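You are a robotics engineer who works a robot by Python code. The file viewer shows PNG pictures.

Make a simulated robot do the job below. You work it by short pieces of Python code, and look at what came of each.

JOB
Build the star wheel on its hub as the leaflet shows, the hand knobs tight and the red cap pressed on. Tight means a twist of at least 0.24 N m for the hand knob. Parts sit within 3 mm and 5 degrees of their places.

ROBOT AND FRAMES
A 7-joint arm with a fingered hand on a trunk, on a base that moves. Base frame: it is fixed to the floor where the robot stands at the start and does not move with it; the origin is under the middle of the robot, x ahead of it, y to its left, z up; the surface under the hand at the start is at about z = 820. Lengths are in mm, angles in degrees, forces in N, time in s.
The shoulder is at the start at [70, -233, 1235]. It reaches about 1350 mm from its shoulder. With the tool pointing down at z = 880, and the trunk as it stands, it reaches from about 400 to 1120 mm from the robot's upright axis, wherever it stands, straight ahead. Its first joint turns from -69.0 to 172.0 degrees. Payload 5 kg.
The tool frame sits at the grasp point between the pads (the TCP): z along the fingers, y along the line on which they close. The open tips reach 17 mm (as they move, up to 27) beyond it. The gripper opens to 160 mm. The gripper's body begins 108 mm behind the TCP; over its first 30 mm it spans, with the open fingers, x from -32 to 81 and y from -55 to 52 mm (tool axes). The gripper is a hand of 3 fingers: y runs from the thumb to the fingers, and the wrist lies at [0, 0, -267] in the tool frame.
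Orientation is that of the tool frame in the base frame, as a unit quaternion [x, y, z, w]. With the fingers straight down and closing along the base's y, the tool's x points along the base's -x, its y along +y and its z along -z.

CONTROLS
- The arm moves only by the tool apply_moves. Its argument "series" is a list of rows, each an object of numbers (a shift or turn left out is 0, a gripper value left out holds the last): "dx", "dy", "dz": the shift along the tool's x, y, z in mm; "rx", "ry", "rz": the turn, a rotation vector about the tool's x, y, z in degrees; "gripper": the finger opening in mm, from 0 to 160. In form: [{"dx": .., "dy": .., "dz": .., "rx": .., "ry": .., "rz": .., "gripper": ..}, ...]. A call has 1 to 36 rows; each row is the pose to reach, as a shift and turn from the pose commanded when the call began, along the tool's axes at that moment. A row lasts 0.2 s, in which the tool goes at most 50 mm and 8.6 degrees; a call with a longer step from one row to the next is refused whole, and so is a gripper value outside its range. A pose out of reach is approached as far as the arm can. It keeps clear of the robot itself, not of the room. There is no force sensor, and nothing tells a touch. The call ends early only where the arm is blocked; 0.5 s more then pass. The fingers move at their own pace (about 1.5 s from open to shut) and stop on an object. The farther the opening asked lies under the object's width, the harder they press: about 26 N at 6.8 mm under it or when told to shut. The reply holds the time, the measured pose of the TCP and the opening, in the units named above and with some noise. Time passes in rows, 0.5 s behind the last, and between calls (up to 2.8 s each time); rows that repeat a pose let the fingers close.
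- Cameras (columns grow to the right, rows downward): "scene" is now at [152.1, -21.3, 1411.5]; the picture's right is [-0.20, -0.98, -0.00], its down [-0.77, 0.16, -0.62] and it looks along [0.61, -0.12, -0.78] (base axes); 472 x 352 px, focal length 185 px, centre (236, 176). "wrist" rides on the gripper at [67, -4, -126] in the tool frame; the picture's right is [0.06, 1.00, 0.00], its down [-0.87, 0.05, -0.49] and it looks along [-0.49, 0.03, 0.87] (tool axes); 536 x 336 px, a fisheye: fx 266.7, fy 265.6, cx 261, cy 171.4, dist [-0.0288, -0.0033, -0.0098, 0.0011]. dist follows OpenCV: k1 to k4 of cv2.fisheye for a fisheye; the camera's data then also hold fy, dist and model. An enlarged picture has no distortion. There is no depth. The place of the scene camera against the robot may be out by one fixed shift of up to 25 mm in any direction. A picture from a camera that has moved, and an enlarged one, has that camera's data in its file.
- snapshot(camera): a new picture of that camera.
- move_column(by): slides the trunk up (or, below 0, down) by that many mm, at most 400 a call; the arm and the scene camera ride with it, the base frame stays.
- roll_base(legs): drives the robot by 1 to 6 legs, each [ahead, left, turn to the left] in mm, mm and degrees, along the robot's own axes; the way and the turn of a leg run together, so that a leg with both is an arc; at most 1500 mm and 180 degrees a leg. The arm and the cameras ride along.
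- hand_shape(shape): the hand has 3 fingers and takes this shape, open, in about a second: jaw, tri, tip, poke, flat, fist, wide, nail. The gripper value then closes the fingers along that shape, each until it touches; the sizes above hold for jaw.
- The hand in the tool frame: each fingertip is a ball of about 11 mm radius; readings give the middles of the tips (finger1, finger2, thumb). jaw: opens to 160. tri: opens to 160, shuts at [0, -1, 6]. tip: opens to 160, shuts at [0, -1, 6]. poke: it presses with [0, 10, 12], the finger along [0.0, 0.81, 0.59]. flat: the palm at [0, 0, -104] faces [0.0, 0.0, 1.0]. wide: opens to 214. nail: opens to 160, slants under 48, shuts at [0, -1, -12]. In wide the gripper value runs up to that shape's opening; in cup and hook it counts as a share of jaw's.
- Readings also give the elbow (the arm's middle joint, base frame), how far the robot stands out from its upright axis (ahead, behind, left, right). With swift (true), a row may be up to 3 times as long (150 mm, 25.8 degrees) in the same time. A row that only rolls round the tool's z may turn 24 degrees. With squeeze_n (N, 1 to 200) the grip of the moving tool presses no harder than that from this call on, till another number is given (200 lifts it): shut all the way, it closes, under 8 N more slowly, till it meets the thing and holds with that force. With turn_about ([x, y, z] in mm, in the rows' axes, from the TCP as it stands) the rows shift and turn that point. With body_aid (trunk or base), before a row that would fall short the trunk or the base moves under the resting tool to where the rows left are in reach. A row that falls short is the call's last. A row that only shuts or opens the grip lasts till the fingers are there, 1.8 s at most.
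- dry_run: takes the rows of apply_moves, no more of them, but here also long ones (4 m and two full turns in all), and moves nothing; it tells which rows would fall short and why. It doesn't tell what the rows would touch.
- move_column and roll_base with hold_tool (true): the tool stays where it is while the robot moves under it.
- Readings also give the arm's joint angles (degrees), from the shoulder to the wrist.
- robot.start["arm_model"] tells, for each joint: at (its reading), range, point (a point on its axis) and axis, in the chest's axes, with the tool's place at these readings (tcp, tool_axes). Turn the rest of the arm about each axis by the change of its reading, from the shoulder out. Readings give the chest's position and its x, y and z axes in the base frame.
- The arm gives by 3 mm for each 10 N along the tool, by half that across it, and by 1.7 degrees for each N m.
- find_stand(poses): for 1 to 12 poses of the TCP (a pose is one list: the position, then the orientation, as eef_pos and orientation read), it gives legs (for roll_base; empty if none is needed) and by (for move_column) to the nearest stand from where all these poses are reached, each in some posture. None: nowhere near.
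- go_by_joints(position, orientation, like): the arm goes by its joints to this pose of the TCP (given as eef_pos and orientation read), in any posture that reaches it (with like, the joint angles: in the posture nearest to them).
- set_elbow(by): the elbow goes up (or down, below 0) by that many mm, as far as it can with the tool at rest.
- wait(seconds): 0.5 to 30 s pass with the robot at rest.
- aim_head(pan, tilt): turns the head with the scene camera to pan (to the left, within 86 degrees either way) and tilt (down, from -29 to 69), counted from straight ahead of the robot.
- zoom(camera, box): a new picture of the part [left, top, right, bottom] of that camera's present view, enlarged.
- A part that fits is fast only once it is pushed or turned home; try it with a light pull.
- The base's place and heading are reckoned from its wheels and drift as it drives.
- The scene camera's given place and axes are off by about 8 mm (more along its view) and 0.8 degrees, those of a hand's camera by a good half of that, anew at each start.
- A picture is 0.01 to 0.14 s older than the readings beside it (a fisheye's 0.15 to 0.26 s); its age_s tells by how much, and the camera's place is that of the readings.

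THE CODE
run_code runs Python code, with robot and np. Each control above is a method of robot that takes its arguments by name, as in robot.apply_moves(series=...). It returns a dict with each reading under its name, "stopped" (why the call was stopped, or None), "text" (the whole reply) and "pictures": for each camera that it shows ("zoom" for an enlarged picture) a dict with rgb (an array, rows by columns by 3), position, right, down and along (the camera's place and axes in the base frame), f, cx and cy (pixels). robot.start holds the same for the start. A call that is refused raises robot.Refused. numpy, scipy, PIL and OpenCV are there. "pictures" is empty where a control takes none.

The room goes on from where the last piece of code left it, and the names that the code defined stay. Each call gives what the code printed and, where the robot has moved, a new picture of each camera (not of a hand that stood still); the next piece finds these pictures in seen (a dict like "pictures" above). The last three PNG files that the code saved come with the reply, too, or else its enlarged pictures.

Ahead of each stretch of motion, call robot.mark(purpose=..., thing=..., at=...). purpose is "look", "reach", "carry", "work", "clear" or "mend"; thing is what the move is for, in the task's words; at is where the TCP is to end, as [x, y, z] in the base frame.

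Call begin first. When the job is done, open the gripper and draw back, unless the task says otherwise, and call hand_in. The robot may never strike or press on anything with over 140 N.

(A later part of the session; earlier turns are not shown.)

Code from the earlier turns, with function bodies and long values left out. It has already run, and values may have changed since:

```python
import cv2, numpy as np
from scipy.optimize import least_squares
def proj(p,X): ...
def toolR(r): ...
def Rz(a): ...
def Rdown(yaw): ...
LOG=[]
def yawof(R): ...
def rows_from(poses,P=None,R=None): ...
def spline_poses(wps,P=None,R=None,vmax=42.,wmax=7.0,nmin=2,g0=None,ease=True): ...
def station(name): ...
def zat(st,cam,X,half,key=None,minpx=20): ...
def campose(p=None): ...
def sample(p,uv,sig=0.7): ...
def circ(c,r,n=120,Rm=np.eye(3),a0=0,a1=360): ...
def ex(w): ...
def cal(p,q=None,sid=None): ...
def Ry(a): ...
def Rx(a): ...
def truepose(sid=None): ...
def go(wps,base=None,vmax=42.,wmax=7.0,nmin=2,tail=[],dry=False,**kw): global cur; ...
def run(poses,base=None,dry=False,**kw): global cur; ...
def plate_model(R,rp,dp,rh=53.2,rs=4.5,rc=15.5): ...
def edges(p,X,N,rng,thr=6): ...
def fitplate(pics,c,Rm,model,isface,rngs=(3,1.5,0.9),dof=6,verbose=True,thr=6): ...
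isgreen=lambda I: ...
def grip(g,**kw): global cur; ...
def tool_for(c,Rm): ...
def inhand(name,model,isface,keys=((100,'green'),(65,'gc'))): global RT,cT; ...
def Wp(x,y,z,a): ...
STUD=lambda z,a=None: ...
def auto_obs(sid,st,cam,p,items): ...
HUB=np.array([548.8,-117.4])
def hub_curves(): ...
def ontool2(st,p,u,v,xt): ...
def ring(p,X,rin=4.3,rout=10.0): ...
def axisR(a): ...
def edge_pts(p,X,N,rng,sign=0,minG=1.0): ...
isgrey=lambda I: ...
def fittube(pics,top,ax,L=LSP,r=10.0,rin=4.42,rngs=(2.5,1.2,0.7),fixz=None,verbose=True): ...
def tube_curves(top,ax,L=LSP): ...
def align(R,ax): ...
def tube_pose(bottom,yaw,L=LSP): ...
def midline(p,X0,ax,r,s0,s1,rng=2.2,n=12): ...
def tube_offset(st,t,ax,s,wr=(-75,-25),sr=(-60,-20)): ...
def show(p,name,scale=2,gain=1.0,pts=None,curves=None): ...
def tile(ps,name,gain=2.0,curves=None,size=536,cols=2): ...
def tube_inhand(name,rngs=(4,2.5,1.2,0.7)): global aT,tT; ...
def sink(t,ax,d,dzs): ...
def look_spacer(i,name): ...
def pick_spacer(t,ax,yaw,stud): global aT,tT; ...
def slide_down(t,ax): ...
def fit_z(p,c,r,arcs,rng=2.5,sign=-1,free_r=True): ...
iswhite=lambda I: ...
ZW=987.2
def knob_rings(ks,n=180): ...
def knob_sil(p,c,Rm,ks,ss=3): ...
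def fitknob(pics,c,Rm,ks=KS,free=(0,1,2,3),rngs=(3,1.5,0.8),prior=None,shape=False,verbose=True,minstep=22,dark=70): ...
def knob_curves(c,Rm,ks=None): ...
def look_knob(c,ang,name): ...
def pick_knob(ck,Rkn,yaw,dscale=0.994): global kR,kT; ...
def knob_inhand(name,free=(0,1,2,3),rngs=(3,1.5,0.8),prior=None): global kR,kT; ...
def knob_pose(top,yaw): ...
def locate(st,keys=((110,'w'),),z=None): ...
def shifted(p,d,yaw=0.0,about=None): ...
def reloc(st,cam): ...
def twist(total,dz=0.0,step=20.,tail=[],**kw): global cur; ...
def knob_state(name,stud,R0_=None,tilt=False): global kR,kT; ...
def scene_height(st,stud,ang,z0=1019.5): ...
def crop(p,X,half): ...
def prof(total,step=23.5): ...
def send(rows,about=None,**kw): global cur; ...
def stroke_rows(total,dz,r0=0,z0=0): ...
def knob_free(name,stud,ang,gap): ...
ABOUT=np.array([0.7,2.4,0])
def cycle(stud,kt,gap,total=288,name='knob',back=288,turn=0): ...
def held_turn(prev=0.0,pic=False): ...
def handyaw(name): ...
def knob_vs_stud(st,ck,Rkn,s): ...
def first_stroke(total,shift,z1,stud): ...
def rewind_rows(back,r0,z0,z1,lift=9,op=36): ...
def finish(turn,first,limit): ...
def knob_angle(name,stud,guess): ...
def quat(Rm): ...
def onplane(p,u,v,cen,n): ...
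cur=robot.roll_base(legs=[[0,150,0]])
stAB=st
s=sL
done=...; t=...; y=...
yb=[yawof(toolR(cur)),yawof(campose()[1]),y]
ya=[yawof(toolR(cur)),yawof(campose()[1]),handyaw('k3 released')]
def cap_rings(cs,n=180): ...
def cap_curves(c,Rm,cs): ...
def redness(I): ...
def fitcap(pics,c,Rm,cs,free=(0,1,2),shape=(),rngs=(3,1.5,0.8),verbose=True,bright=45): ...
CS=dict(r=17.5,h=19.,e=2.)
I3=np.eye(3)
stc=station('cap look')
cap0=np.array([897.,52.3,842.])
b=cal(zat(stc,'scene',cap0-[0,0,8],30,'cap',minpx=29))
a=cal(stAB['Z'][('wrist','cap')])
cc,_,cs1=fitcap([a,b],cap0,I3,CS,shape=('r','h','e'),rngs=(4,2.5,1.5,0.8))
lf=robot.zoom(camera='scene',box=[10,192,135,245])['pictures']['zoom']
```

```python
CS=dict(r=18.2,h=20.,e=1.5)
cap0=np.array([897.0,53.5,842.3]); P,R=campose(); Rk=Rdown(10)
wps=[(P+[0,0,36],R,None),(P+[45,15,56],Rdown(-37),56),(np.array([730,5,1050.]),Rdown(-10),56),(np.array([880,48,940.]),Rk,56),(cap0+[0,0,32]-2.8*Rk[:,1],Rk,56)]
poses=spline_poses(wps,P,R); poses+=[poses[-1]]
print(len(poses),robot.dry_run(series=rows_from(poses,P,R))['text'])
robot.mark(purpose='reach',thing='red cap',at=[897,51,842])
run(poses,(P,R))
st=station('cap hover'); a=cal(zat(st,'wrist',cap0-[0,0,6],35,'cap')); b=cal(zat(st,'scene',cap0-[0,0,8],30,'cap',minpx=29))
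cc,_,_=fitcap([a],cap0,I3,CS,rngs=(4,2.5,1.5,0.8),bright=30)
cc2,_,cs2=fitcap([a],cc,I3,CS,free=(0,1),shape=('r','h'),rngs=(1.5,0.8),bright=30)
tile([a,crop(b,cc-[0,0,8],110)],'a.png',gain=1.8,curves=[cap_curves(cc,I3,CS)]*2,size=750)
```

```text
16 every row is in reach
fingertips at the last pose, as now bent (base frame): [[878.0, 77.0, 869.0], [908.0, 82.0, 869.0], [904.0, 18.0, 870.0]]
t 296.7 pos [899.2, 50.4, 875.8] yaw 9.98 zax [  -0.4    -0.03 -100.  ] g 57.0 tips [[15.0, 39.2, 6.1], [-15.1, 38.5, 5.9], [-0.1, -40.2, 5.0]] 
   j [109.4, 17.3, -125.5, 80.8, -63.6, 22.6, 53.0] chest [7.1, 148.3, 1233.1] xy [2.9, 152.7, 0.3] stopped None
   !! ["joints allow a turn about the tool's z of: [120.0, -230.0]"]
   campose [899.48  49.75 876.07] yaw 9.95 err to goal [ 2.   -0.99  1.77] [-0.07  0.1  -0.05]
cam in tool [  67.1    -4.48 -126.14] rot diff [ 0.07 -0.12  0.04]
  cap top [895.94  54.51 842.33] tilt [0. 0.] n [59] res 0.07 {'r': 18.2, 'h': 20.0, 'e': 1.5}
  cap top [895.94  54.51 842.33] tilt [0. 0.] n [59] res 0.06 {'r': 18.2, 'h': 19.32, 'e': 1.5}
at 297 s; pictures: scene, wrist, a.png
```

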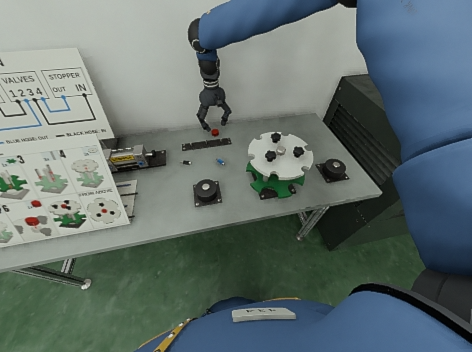

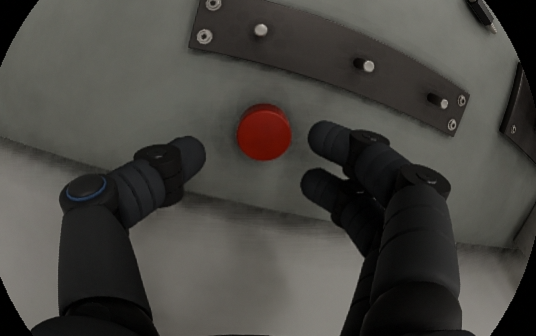

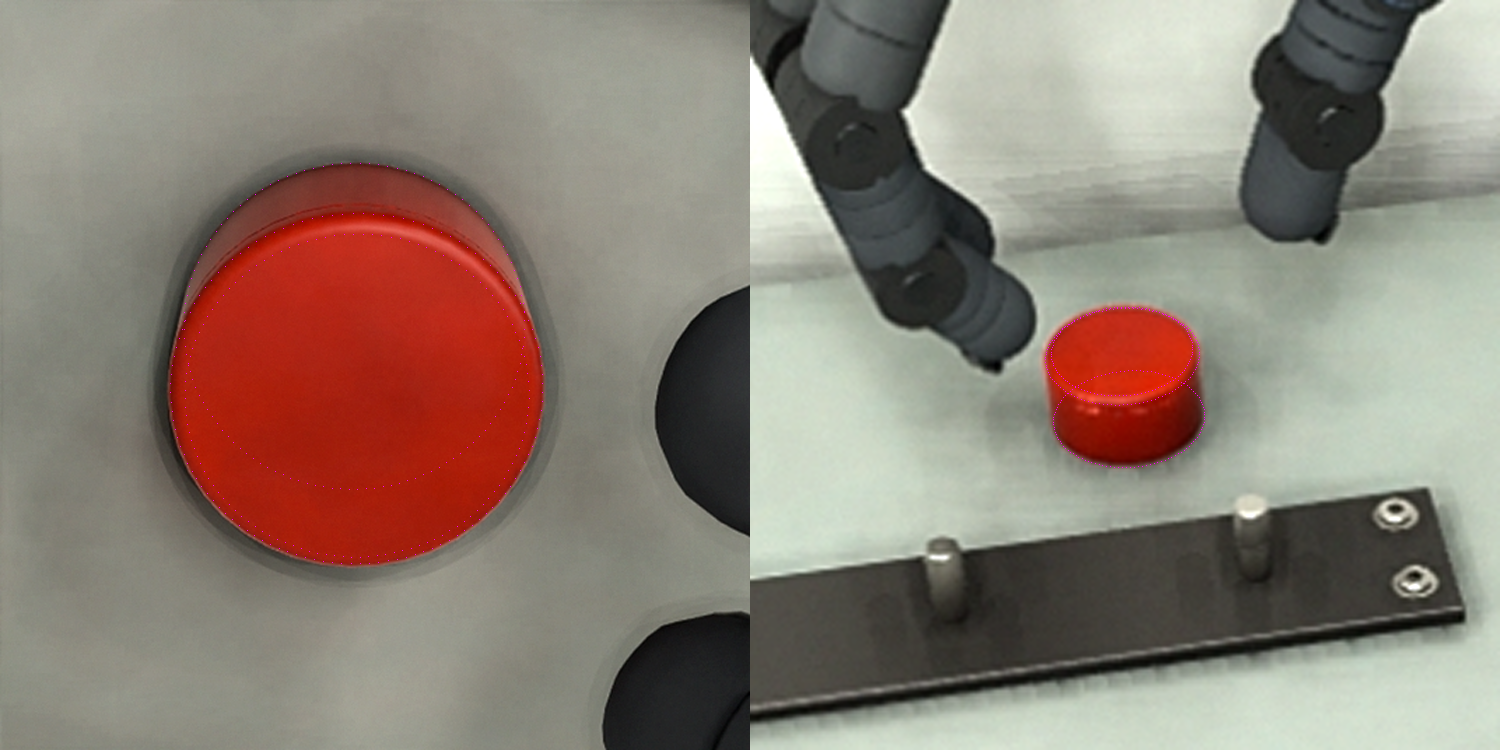

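```python
P,R=campose(); Pk=cc+[0,0,0.0]-2.8*Rk[:,1]-0.3*Rk[:,0]
run(spline_poses([(Pk,Rk,None)],P,R,vmax=12)+[(Pk,Rk,0)],(P,R),squeeze_n=20)
def cap_inhand(name,cT):
    st=station(name); P,R=campose(st['wrist']); c=P+R@cT
    a=cal(zat(st,'wrist',c-[0,0,6],32,'cap')); b=cal(zat(st,'scene',c-[0,0,10],30,'cap',minpx=29))
    c1,Rm,_=fitcap([a],c,I3,CS,rngs=(3,1.5,0.8),bright=22)
    print('  cap in tool',R.T@(c1-P))
    tile([a,crop(b,c1-[0,0,8],110)],'a.png',gain=1.8,curves=[cap_curves(c1,Rm,CS)]*2,size=750)
    return st,R.T@(c1-P)
CS['h']=19.5
st,cT=cap_inhand('cap held',np.array([0.3,2.8,0.]))
```

```text
t 299.7 pos [896.0, 52.8, 840.2] yaw 9.98 zax [  -0.2    -0.02 -100.  ] g 29.7 tips [[15.0, 25.1, 6.4], [-14.6, 23.4, 5.7], [0.2, -25.4, 3.4]] 
   j [106.9, 17.2, -125.5, 80.5, -62.5, 20.5, 53.3] chest [7.3, 148.3, 1233.0] xy [2.9, 152.7, 0.3] stopped None
   !! ["joints allow a turn about the tool's z of: [130.0, -230.0]"]
   campose [898.09  51.76 841.32] yaw 9.93 err to goal [ 1.37 -0.04 -1.01] [-0.06  0.05 -0.07]
cam in tool [  65.24   -5.19 -127.07] rot diff [ 0.06 -0.05  0.05]
  cap top [896.81  53.05 841.4 ] tilt [0. 0.] n [59] res 0.11 {'r': 18.2, 'h': 19.5, 'e': 1.5}
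  cap in tool [ 1.03  1.49 -0.08]
at 300 s; pictures: scene, wrist, a.png
```

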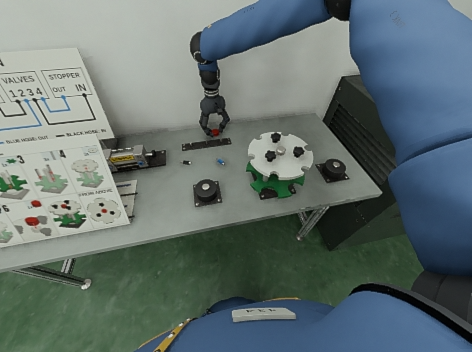

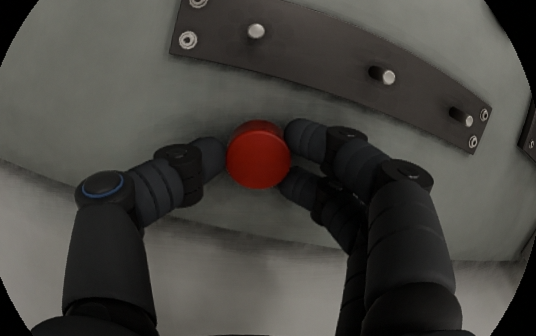

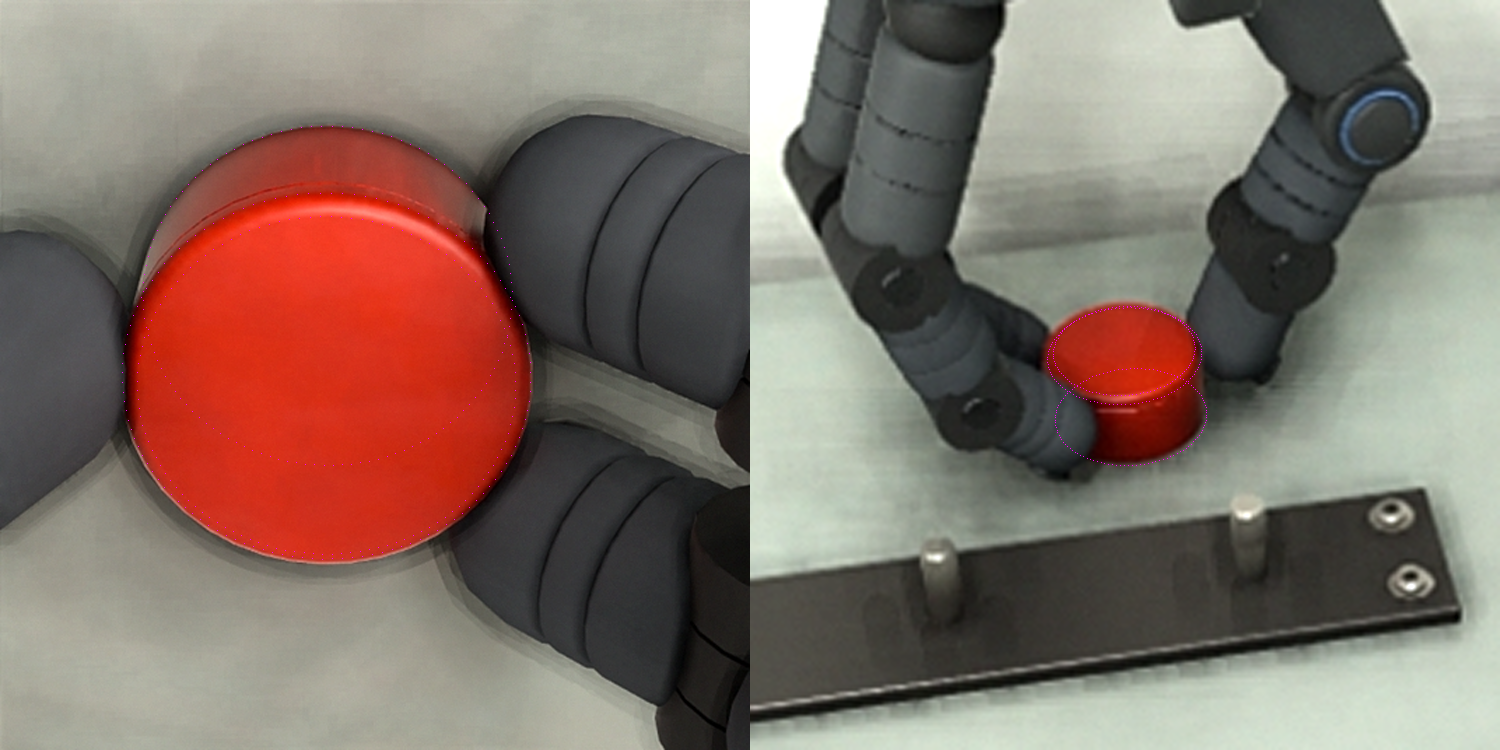

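```python
P,R=campose(); Rc_=Rdown(28); hubA=np.array([548.8,-115.4])
cpose=lambda top,Rm:(np.array(top,float)-Rm@cT,Rm,None)
wps=[(P+[0,0,45],R,None),(np.array([835,22,990.]),Rdown(15),None),(np.array([700,-43,1060.]),Rdown(22),None),cpose([*(hubA+[18,8]),1062],Rc_),cpose([*hubA,1031.5],Rc_)]
poses=spline_poses(wps,P,R); poses+=[poses[-1]]
print(len(poses),robot.dry_run(series=rows_from(poses,P,R))['text'])
robot.mark(purpose='carry',thing='red cap',at=[550,-117,1017])
run(poses,(P,R))
def cap_state(name,c0=None,tilt=True,rngs=(3,1.5,0.8)):
    global cT
    st=station(name); P,R=campose(st['wrist']); c=P+R@cT if c0 is None else np.array(c0,float)
    dw,yw=reloc(st,'wrist'); ds,ys=reloc(st,'scene'); o=np.array([*HUB,ZW])
    a0=cal(zat(st,'wrist',c-[0,0,8],36,'cap')); a=shifted(a0,dw,yw); b=shifted(cal(zat(st,'scene',c-[0,0,15],40,'cap',minpx=29)),ds,ys)
    c1,_,_=fitcap([a0],c,I3,CS,rngs=rngs,bright=30,verbose=False); cT=R.T@(c1-P); c1=Rz(yw)@(c1+dw-o)+o
    c2,_,_=fitcap([a,b],c1,I3,CS,rngs=(1.5,0.8),bright=30)
    c3_,R3,_=fitcap([a,b],c2,I3,CS,free=(0,1,2,3,4),rngs=(1.5,0.8),bright=30)
    c4,_,_=fitcap([b],np.r_[HUB,c2[2]],I3,CS,free=(1,2),rngs=(2.5,1.5,0.8),bright=30,verbose=False)
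    print('  TCP (plate frame)',Rz(yw)@(P+dw-o)+o,'cap in tool',cT,'wrist only',c1,'scene only (x fixed)',c4)
    print('  top - hub',(c2[:2]-HUB),'rim - hub (with tilt)',(c3_-CS['h']*R3[:,2])[:2]-HUB,'rim over plate %.2f'%(c2[2]-CS['h']-ZW))
    cv=cap_curves(c3_,R3,CS)+[circ([*HUB,1000.],15,90),circ([*HUB,ZW],15,90)]
    tile([a,crop(b,np.r_[HUB,c2[2]-18],105)],'a.png',gain=[1.5,1.3],curves=[cv]*2,size=800)
    return st,c2,c3_,R3,a,b
st,c2,c3t,R3,a,b=cap_state('cap over shaft')
```

```text
15 every row is in reach
fingertips at the last pose, as now bent (base frame): [[523.0, -103.0, 1024.0], [549.0, -89.0, 1024.0], [559.0, -140.0, 1026.0]]
t 303.0 pos [548.6, -117.1, 1030.2] yaw 28.24 zax [   0.48    0.53 -100.  ] g 29.1 tips [[15.8, 24.3, 5.9], [-14.6, 23.4, 5.7], [0.2, -23.8, 4.1]] 
   j [135.0, 49.9, -123.7, 135.1, -72.3, 20.8, 51.9] chest [5.7, 146.0, 1234.5] xy [2.9, 152.7, 0.3] stopped None
   !! ["joints allow a turn about the tool's z of: [120.0, -220.0]"]
   campose [ 546.74 -117.95 1029.69] yaw 28.19 err to goal [-3.67 -1.72 -1.73] [ 0.21 -0.36  0.19]
cam in tool [  69.1    -3.56 -125.48] rot diff [ 0.12 -0.03  0.04]
  fit c [ 548.43 -117.16  988.22] yaw -1.93 tilt(deg) [0. 0.] n [165] med res px 0.18
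  fit c [ 549.08 -115.07  987.2 ] yaw -2.00 tilt(deg) [0. 0.] n [191] med res px 0.23
  cap top [ 545.41 -115.84 1029.67] tilt [0. 0.] n [41, 36] res 0.25 {'r': 18.2, 'h': 19.5, 'e': 1.5}
  cap top [ 545.25 -115.69 1029.52] tilt [-1.31  0.87] n [40, 35] res 0.18 {'r': 18.2, 'h': 19.5, 'e': 1.5}
  TCP (plate frame) [ 547.12 -118.2  1028.67] cap in tool [ 1.08  2.83 -2.02] wrist only [ 544.81 -116.24 1030.68] scene only (x fixed) [ 548.8  -117.99 1026.67]
  top - hub [-3.39  1.56] rim - hub (with tilt) [-3.1   1.41] rim over plate 22.97
at 303 s; pictures: scene, wrist, a.png
```

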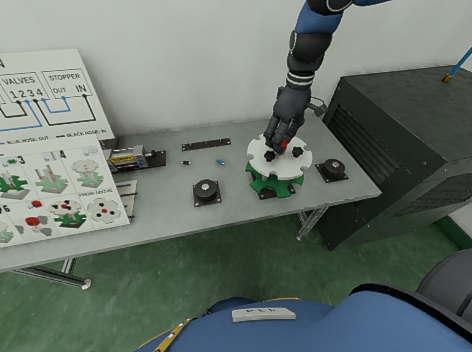

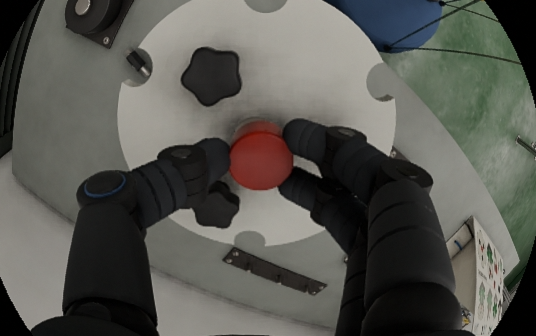

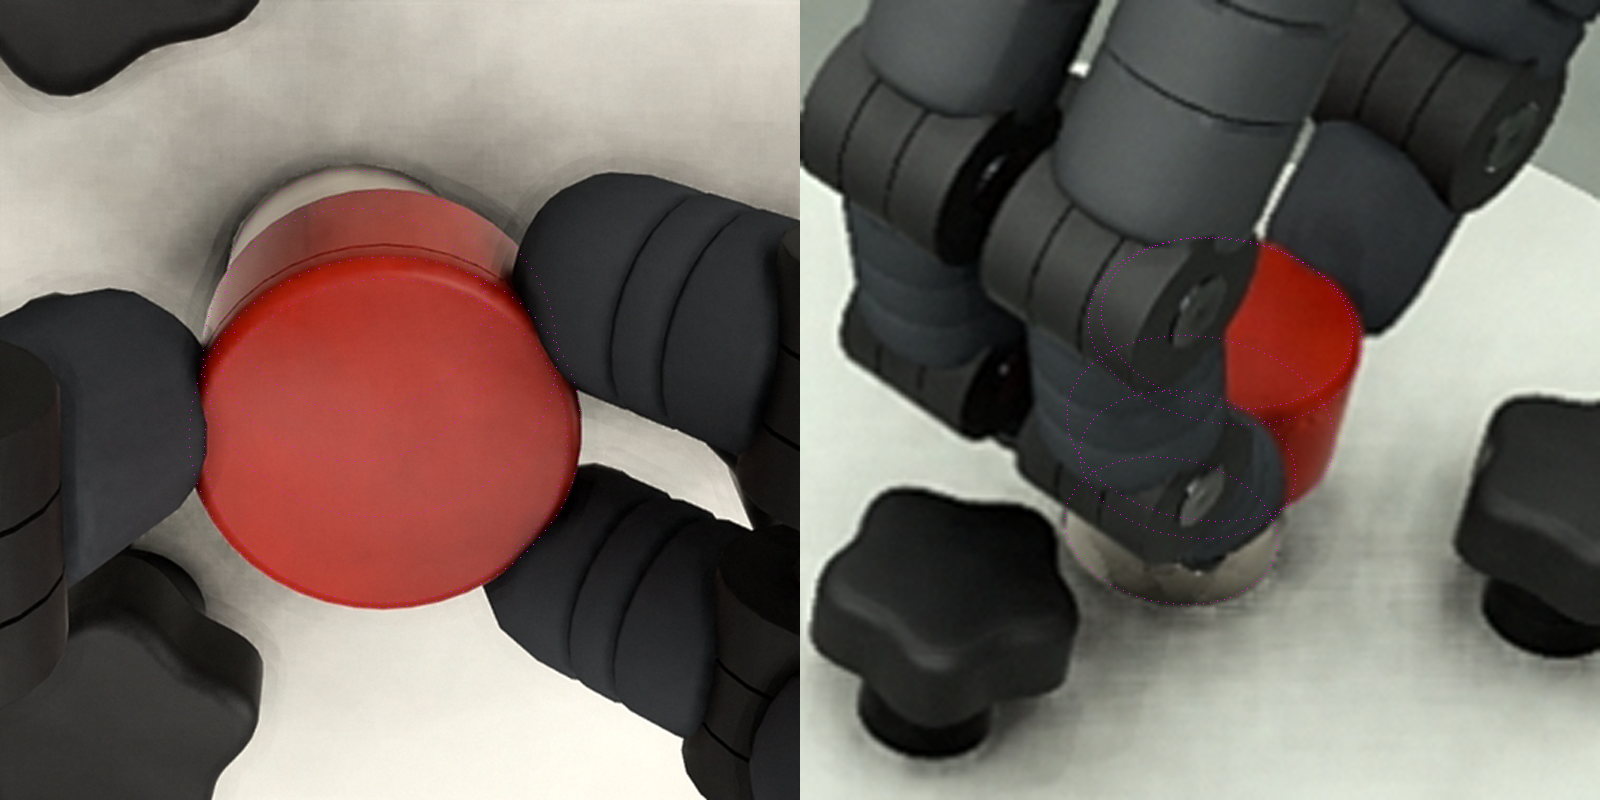

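```python
P,R=campose(); d=np.array([3.3,-1.45,0])
run([(P+d*f+[0,0,-z_],R,None) for f,z_ in ((0.7,1.0),(1,3.5),(1,6.5),(1,9.2),(1,11.0),(1,11.3))],(P,R))
st,c2,c3t,R3,a,b=cap_state('cap on shaft')
```

```text
t 304.6 pos [552.5, -118.6, 1019.5] yaw 28.24 zax [   0.48    0.53 -100.  ] g 29.1 tips [[15.8, 24.3, 5.9], [-14.6, 23.4, 5.7], [0.2, -23.8, 4.1]] 
   j [133.8, 50.0, -124.0, 134.7, -72.0, 19.6, 51.4] chest [5.7, 145.9, 1234.4] xy [2.9, 152.7, 0.3] stopped None
   !! ["joints allow a turn about the tool's z of: [120.0, -220.0]"]
   campose [ 552.8  -119.08 1018.09] yaw 28.17 err to goal [ 2.75  0.32 -0.3 ] [ 0.13 -0.02 -0.03]
cam in tool [  67.21   -4.47 -124.47] rot diff [ 0.01 -0.11  0.07]
  fit c [ 551.53 -116.71  986.53] yaw -1.95 tilt(deg) [0. 0.] n [166] med res px 0.23
  fit c [ 549.13 -115.19  987.2 ] yaw -1.99 tilt(deg) [0. 0.] n [190] med res px 0.22
  cap top [ 548.22 -117.41 1020.07] tilt [0. 0.] n [41, 24] res 0.26 {'r': 18.2, 'h': 19.5, 'e': 1.5}
  cap top [ 548.25 -117.06 1019.41] tilt [-2.   1.3] n [40, 23] res 0.16 {'r': 18.2, 'h': 19.5, 'e': 1.5}
  TCP (plate frame) [ 550.09 -119.76 1018.77] cap in tool [ 0.91  2.9  -1.86] wrist only [ 547.89 -117.66 1020.62] scene only (x fixed) [ 548.8  -117.16 1020.18]
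  top - hub [-0.58 -0.01] rim - hub (with tilt) [ 0.13 -0.1 ] rim over plate 13.37
at 305 s; pictures: scene, wrist, a.png
```

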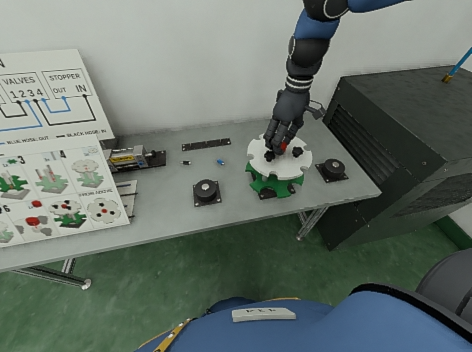

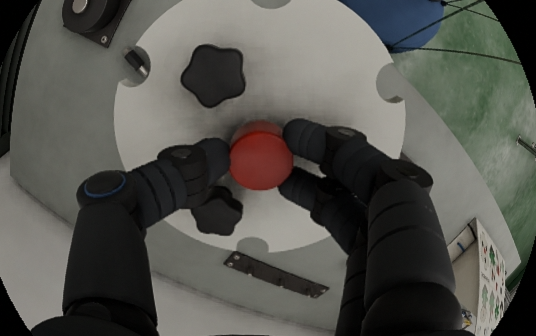

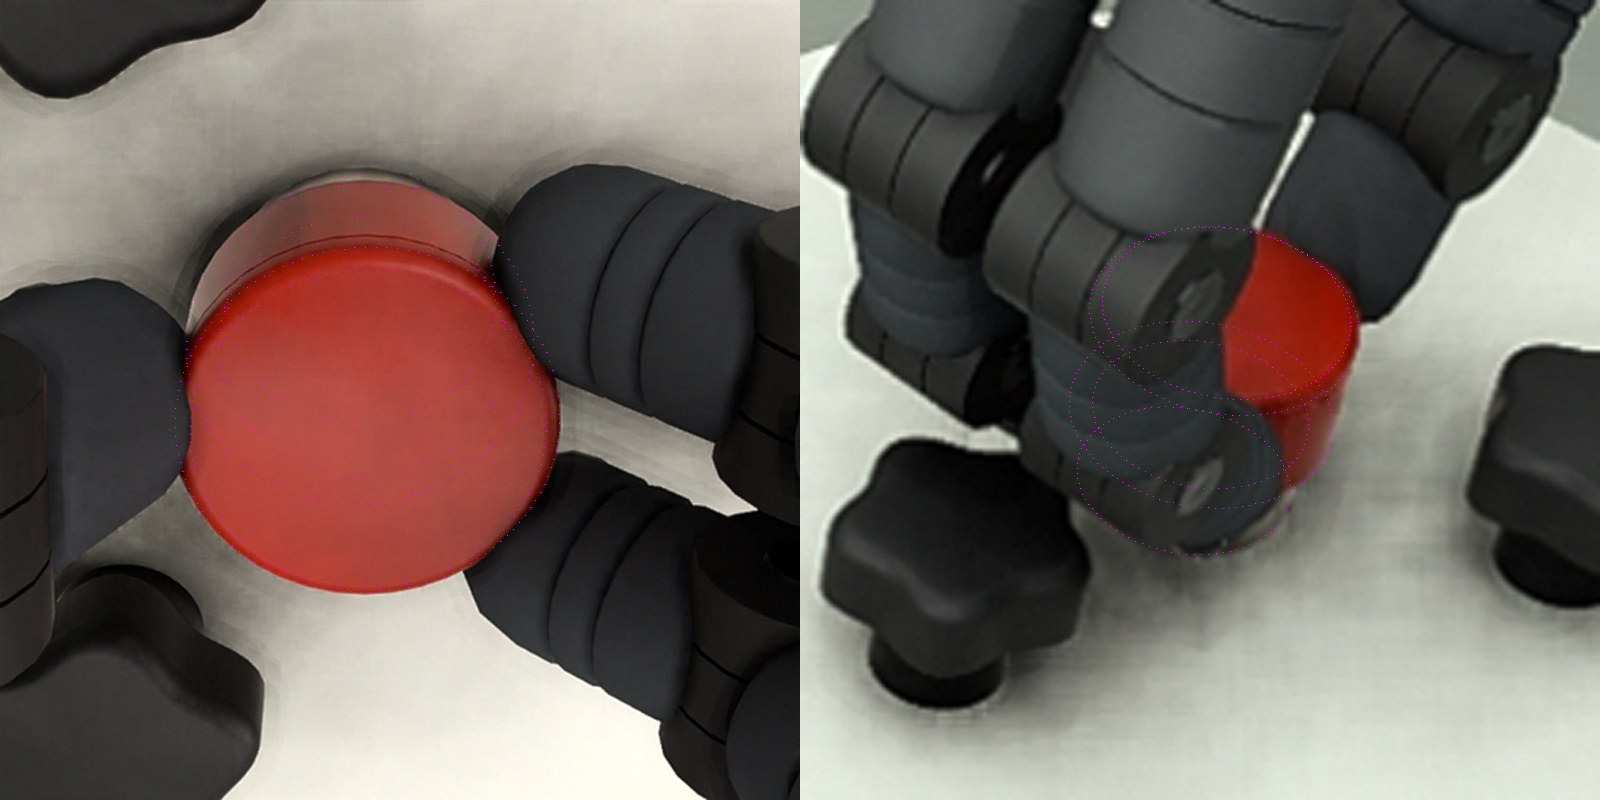

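```python
robot.mark(purpose='work',thing='red cap',at=[551,-119,1022])
send([dict(dz=1.5),dict(dz=2.5),dict(dz=2.5,gripper=36),dict(dz=-5),dict(dz=-15),dict(dz=-19.5),dict(dz=-20)],about=[0,0])
st=station('cap released'); P,R=campose(st['wrist'])
dw,yw=reloc(st,'wrist'); ds,ys=reloc(st,'scene'); o=np.array([*HUB,ZW])
a=shifted(cal(zat(st,'wrist',[*HUB,1005],40,'cap')),dw,yw); b=shifted(cal(zat(st,'scene',[*HUB,1003],40,'cap',minpx=29)),ds,ys)
for z0 in (1007,1012,1018):
    c2,_,_=fitcap([a,b],[*HUB,z0],I3,CS,rngs=(4,2.5,1.5,0.8),bright=30)
print('TCP',Rz(yw)@(P+dw-o)+o)
tile([a,crop(b,np.r_[HUB,1003],105)],'a.png',gain=[1.5,1.3],curves=[cap_curves(c2,I3,CS)+[circ([*HUB,ZW],15,90)]]*2,size=800)
```

```text
t 306.5 pos [550.7, -119.1, 1038.1] yaw 28.24 zax [   0.48    0.53 -100.  ] g 36.6 tips [[13.7, 28.1, 5.5], [-15.3, 28.0, 6.1], [0.2, -29.4, 5.4]] 
   j [135.2, 50.2, -122.8, 134.3, -73.3, 21.8, 51.0] chest [5.7, 145.8, 1234.4] xy [2.9, 152.7, 0.3] stopped None
   !! ["joints allow a turn about the tool's z of: [120.0, -220.0]"]
cam in tool [  66.64   -4.88 -125.27] rot diff [-0.09 -0.08 -0.02]
  fit c [ 549.94 -116.44  987.4 ] yaw -1.87 tilt(deg) [0. 0.] n [166] med res px 0.16
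  fit c [ 549.26 -115.08  987.2 ] yaw -1.99 tilt(deg) [0. 0.] n [193] med res px 0.23
  cap top [ 548.61 -117.5  1006.79] tilt [0. 0.] n [68, 52] res 0.13 {'r': 18.2, 'h': 19.5, 'e': 1.5}
  cap top [ 548.61 -117.5  1006.79] tilt [0. 0.] n [68, 52] res 0.13 {'r': 18.2, 'h': 19.5, 'e': 1.5}
  cap top [ 548.59 -117.44 1022.4 ] tilt [0. 0.] n [36, 15] res 0.55 {'r': 18.2, 'h': 19.5, 'e': 1.5}
TCP [ 550.37 -120.37 1037.27]
at 307 s; pictures: scene, wrist, a.png
```

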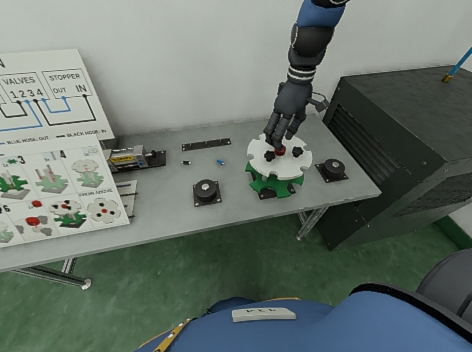

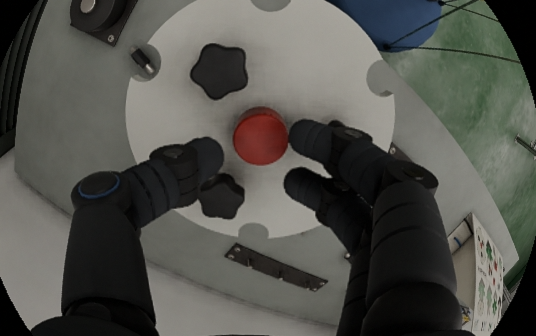

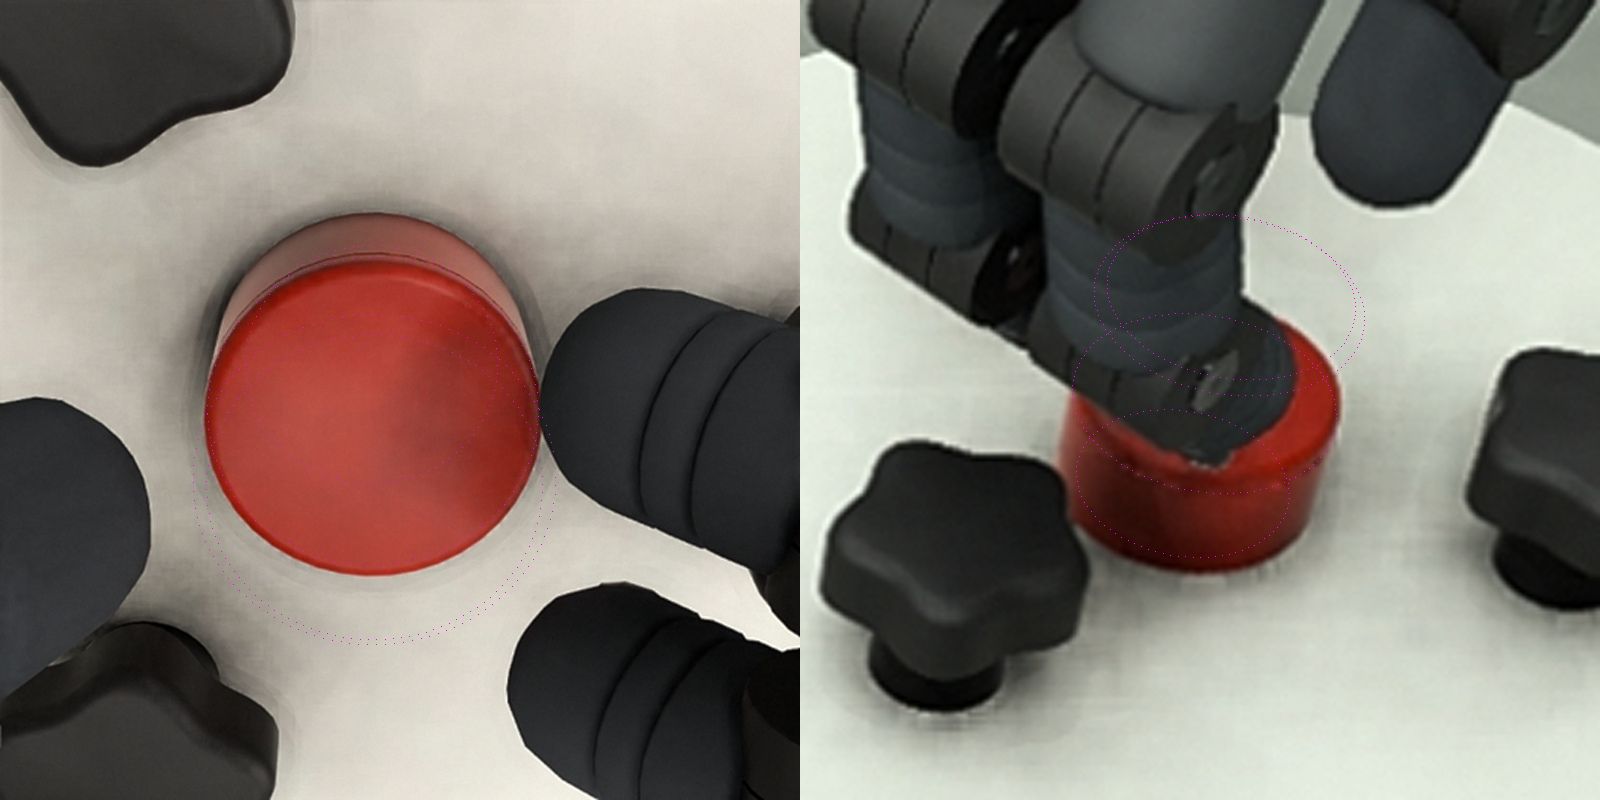

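```python
a_pre,b_pre=a,b
cpre,_,_=fitcap([a,b],[*HUB,1007],I3,CS,rngs=(1.5,0.8),bright=30)
cpre_s,_,_=fitcap([b],[*HUB,1007],I3,CS,free=(1,2),rngs=(1.5,0.8),bright=30)
robot.mark(purpose='work',thing='red cap',at=[551,-120,1022])
z_before=cur['eef_pos'][2]
send([dict(dz=0,gripper=0)]+[dict(dy=-1.0,dz=z_) for z_ in (6,12,16,20,23.5,26.5,28,28)],about=[0,0],squeeze_n=200)
st=station('cap pressed'); P,R=campose(st['wrist'])
dw,yw=reloc(st,'wrist'); ds,ys=reloc(st,'scene'); Pp=Rz(yw)@(P+dw-o)+o
print('TCP',Pp,'went down',1037.27-Pp[2],'force about %.0f N'%((28-(1037.27-Pp[2]))/0.3))
a=shifted(cal(zat(st,'wrist',[*HUB,1005],45,'cap')),dw,yw); b=shifted(cal(zat(st,'scene',[*HUB,1003],40,'cap',minpx=29)),ds,ys)
c2,_,_=fitcap([b],[*HUB,1006.5],I3,CS,free=(1,2),rngs=(1.5,0.8),bright=30)
tile([a,crop(b,np.r_[HUB,1008],115)],'a.png',gain=[1.5,1.3],curves=[cap_curves(c2,I3,CS)]*2,size=800)
```

```text
cap top [ 548.61 -117.5  1006.79] tilt [0. 0.] n [68, 52] res 0.12 {'r': 18.2, 'h': 19.5, 'e': 1.5}
  cap top [ 548.8  -117.61 1006.53] tilt [0. 0.] n [52] res 0.07 {'r': 18.2, 'h': 19.5, 'e': 1.5}
t 309.9 pos [552.0, -119.4, 1023.1] yaw 28.35 zax [   0.73    0.39 -100.  ] g 0.0 tips [[14.5, 5.2, 3.9], [-15.5, 3.3, 5.0], [0.1, -3.2, 1.9]] 
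   j [133.8, 50.1, -123.9, 134.4, -72.3, 19.6, 50.9] chest [0.8, 146.4, 1235.8] xy [2.8, 152.7, 0.3] stopped None
   !! ["joints allow a turn about the tool's z of: [120.0, -220.0]"]
cam in tool [  68.33   -3.03 -125.17] rot diff [ 0.05 -0.22  0.02]
  fit c [ 549.09 -115.82  987.2 ] yaw -1.95 tilt(deg) [0. 0.] n [160] med res px 0.22
  fit c [ 549.08 -115.09  987.2 ] yaw -2.00 tilt(deg) [0. 0.] n [192] med res px 0.20
TCP [ 550.59 -120.65 1022.5 ] went down 14.76545055496797 force about 44 N
  cap top [ 548.8  -117.76 1006.67] tilt [0. 0.] n [36] res 0.09 {'r': 18.2, 'h': 19.5, 'e': 1.5}
at 310 s; pictures: scene, wrist, a.png
```

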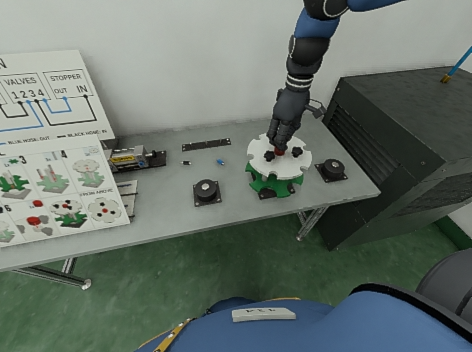

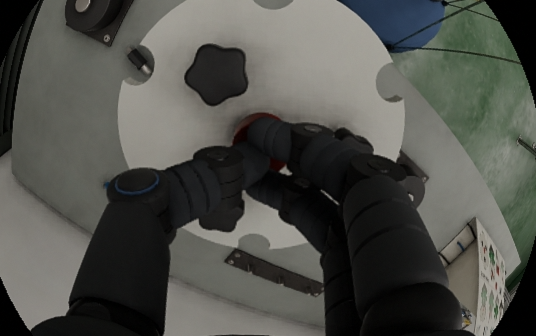

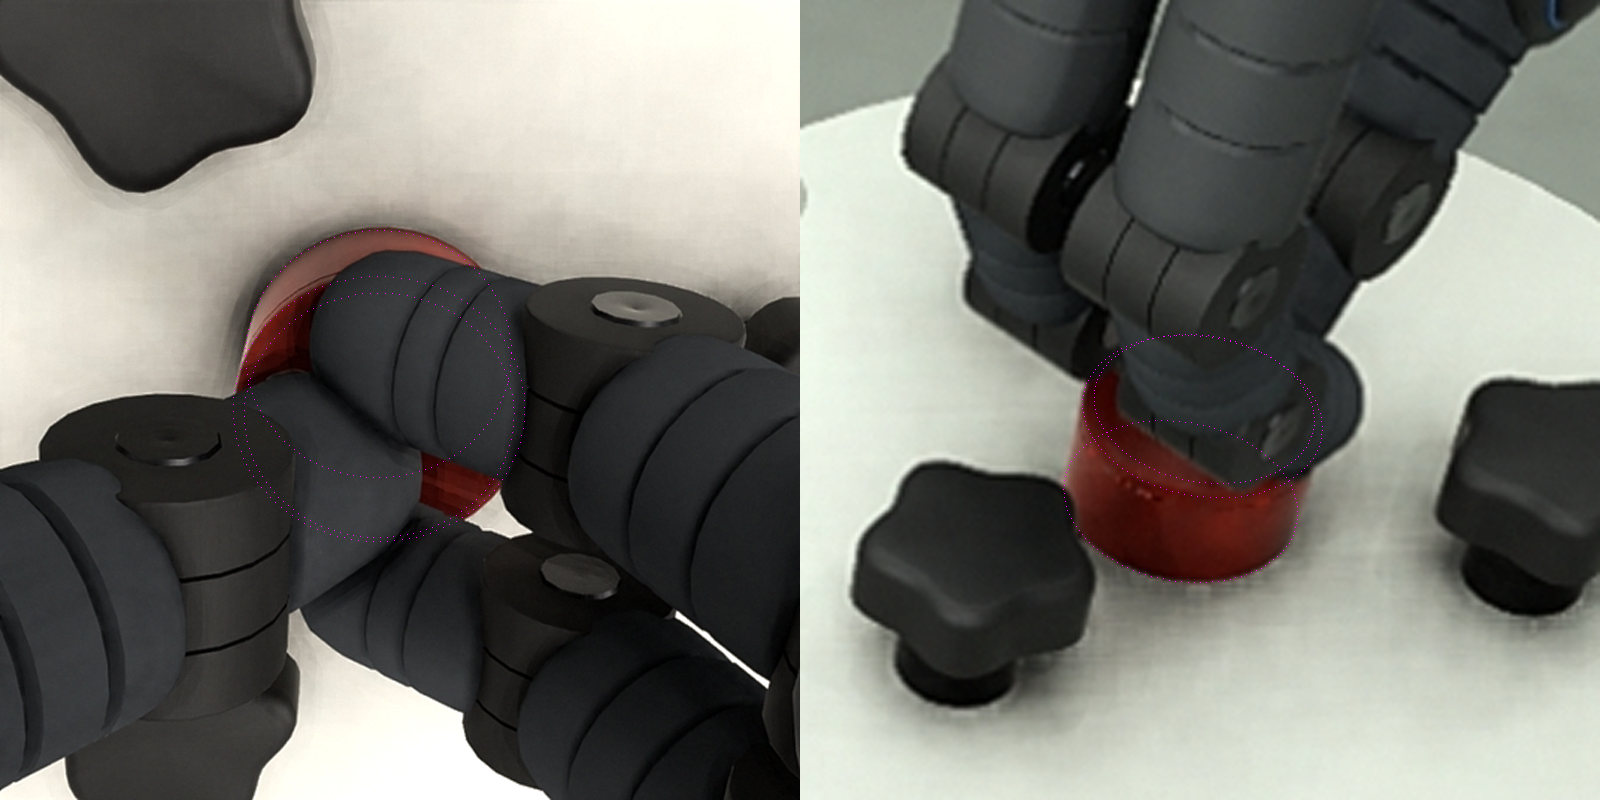

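```python
robot.mark(purpose='work',thing='red cap (light pull to check that it holds)',at=[551,-119,1016])
send([dict(dz=-8),dict(dz=-16),dict(dz=-18.7),dict(dz=-18.7,gripper=34),dict(dy=0.9,dz=-13),dict(dy=0.9,dz=-7.5),dict(dy=0.9,dz=-6.9)],about=[0,0])
def cap_home(name,z0=1006.7):
    st=station(name); P,R=campose(st['wrist'])
    dw,yw=reloc(st,'wrist'); ds,ys=reloc(st,'scene'); Pp=Rz(yw)@(P+dw-o)+o
    a=shifted(cal(zat(st,'wrist',[*HUB,1003],42,'cap')),dw,yw); b=shifted(cal(zat(st,'scene',[*HUB,1003],40,'cap',minpx=29)),ds,ys)
    c2,_,_=fitcap([a,b],[*HUB,z0],I3,CS,rngs=(3,1.5,0.8),bright=30)
    c1,_,_=fitcap([b],[*HUB,c2[2]],I3,CS,free=(1,2),rngs=(1.5,0.8),bright=30)
    print('  TCP',Pp,'cap in tool',(Rz(yw)@R).T@(c2-Pp))
    tile([a,crop(b,np.r_[HUB,1008],115)],'a.png',gain=[1.5,1.3],curves=[cap_curves(c2,I3,CS)]*2,size=800)
    return st,c2,a,b
_=cap_home('around cap')
```

```text
t 312.3 pos [551.3, -118.3, 1016.5] yaw 28.24 zax [   0.24    0.68 -100.  ] g 33.1 tips [[15.3, 26.9, 6.8], [-15.1, 27.4, 5.9], [0.3, -29.0, 4.9]] 
   j [133.7, 50.0, -124.2, 134.8, -71.9, 19.3, 51.5] chest [4.8, 146.9, 1236.2] xy [2.9, 152.7, 0.3] stopped None
   !! ["joints allow a turn about the tool's z of: [120.0, -220.0]"]
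cam in tool [  68.67   -3.59 -125.29] rot diff [ 0.23 -0.16  0.03]
  fit c [ 548.18 -115.96  985.78] yaw -1.90 tilt(deg) [0. 0.] n [167] med res px 0.23
  fit c [ 549.01 -114.92  987.2 ] yaw -1.99 tilt(deg) [0. 0.] n [190] med res px 0.21
  cap top [ 548.44 -117.67 1007.75] tilt [0. 0.] n [64, 39] res 0.19 {'r': 18.2, 'h': 19.5, 'e': 1.5}
  cap top [ 548.8  -117.7  1007.58] tilt [0. 0.] n [39] res 0.07 {'r': 18.2, 'h': 19.5, 'e': 1.5}
  TCP [ 550.85 -120.46 1017.37] cap in tool [0.87 3.59 9.62]
at 312 s; pictures: scene, wrist, a.png
```

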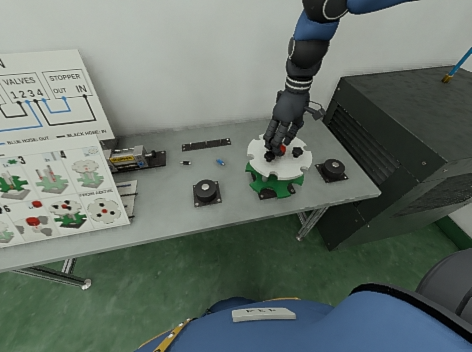

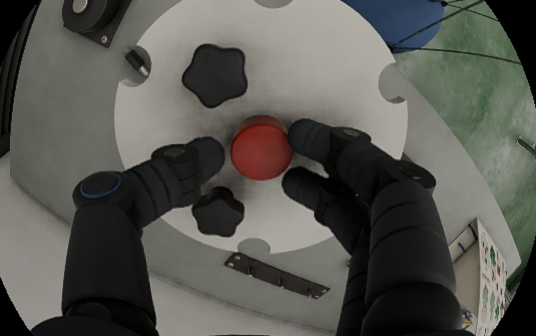

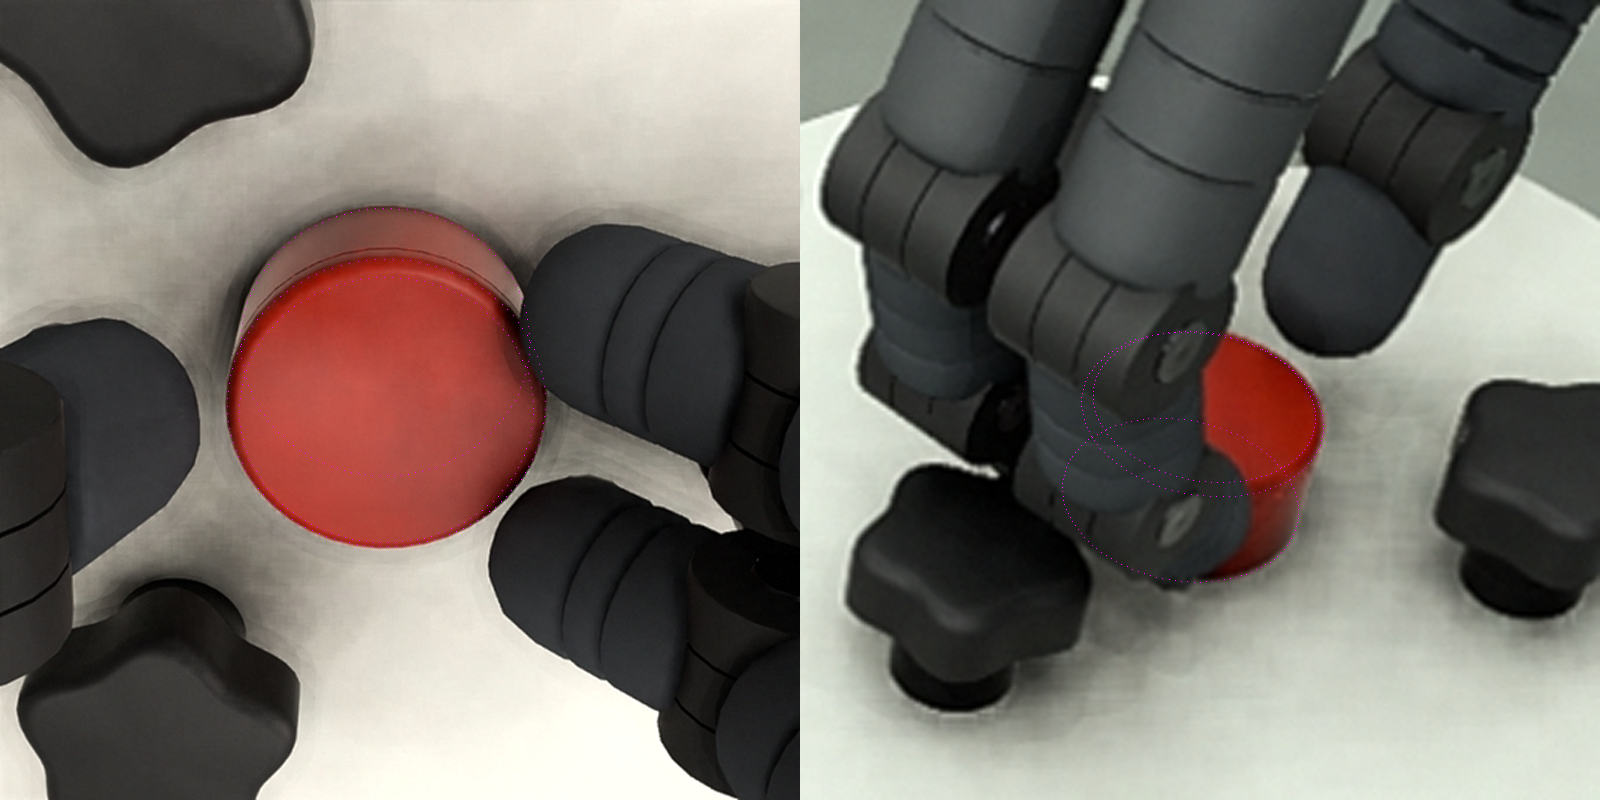

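```python
send([dict(dz=0,gripper=0)],about=[0,0],squeeze_n=3)
g1=cur['gripper_width']
send([dict(dz=-2),dict(dz=-4.5),dict(dz=-5)],about=[0,0])
_=cap_home('pull test',1008.5)
```

```text
t 313.4 pos [551.3, -118.2, 1016.6] yaw 28.13 zax [   0.44    0.73 -100.  ] g 24.7 tips [[15.1, 23.6, 7.0], [-15.1, 23.2, 6.5], [0.2, -22.9, 5.1]] 
   j [133.7, 50.0, -124.2, 134.8, -71.8, 19.4, 51.4] chest [4.8, 146.9, 1236.2] xy [2.9, 152.7, 0.3] stopped None
   !! ["joints allow a turn about the tool's z of: [120.0, -220.0]"]
t 314.4 pos [551.1, -119.1, 1021.9] yaw 28.24 zax [   0.29    0.49 -100.  ] g 22.1 tips [[15.0, 20.9, 6.2], [-14.6, 19.7, 6.7], [0.6, -21.2, 4.0]] 
   j [134.1, 50.0, -123.9, 134.8, -72.1, 19.9, 51.5] chest [5.0, 146.7, 1236.2] xy [2.9, 152.7, 0.3] stopped None
   !! ["joints allow a turn about the tool's z of: [120.0, -220.0]"]
cam in tool [  66.49   -3.89 -125.94] rot diff [-0.03 -0.14  0.07]
  fit c [ 550.69 -116.57  987.21] yaw -1.97 tilt(deg) [0. 0.] n [164] med res px 0.18
  fit c [ 549.18 -115.13  987.2 ] yaw -2.00 tilt(deg) [0. 0.] n [190] med res px 0.21
  cap top [ 548.56 -117.65 1007.6 ] tilt [0. 0.] n [30, 49] res 0.14 {'r': 18.2, 'h': 19.5, 'e': 1.5}
  cap top [ 548.8  -117.64 1007.49] tilt [0. 0.] n [50] res 0.10 {'r': 18.2, 'h': 19.5, 'e': 1.5}
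  TCP [ 549.92 -119.46 1022.  ] cap in tool [ 0.43  2.19 14.41]
at 315 s; pictures: scene, wrist, a.png
```

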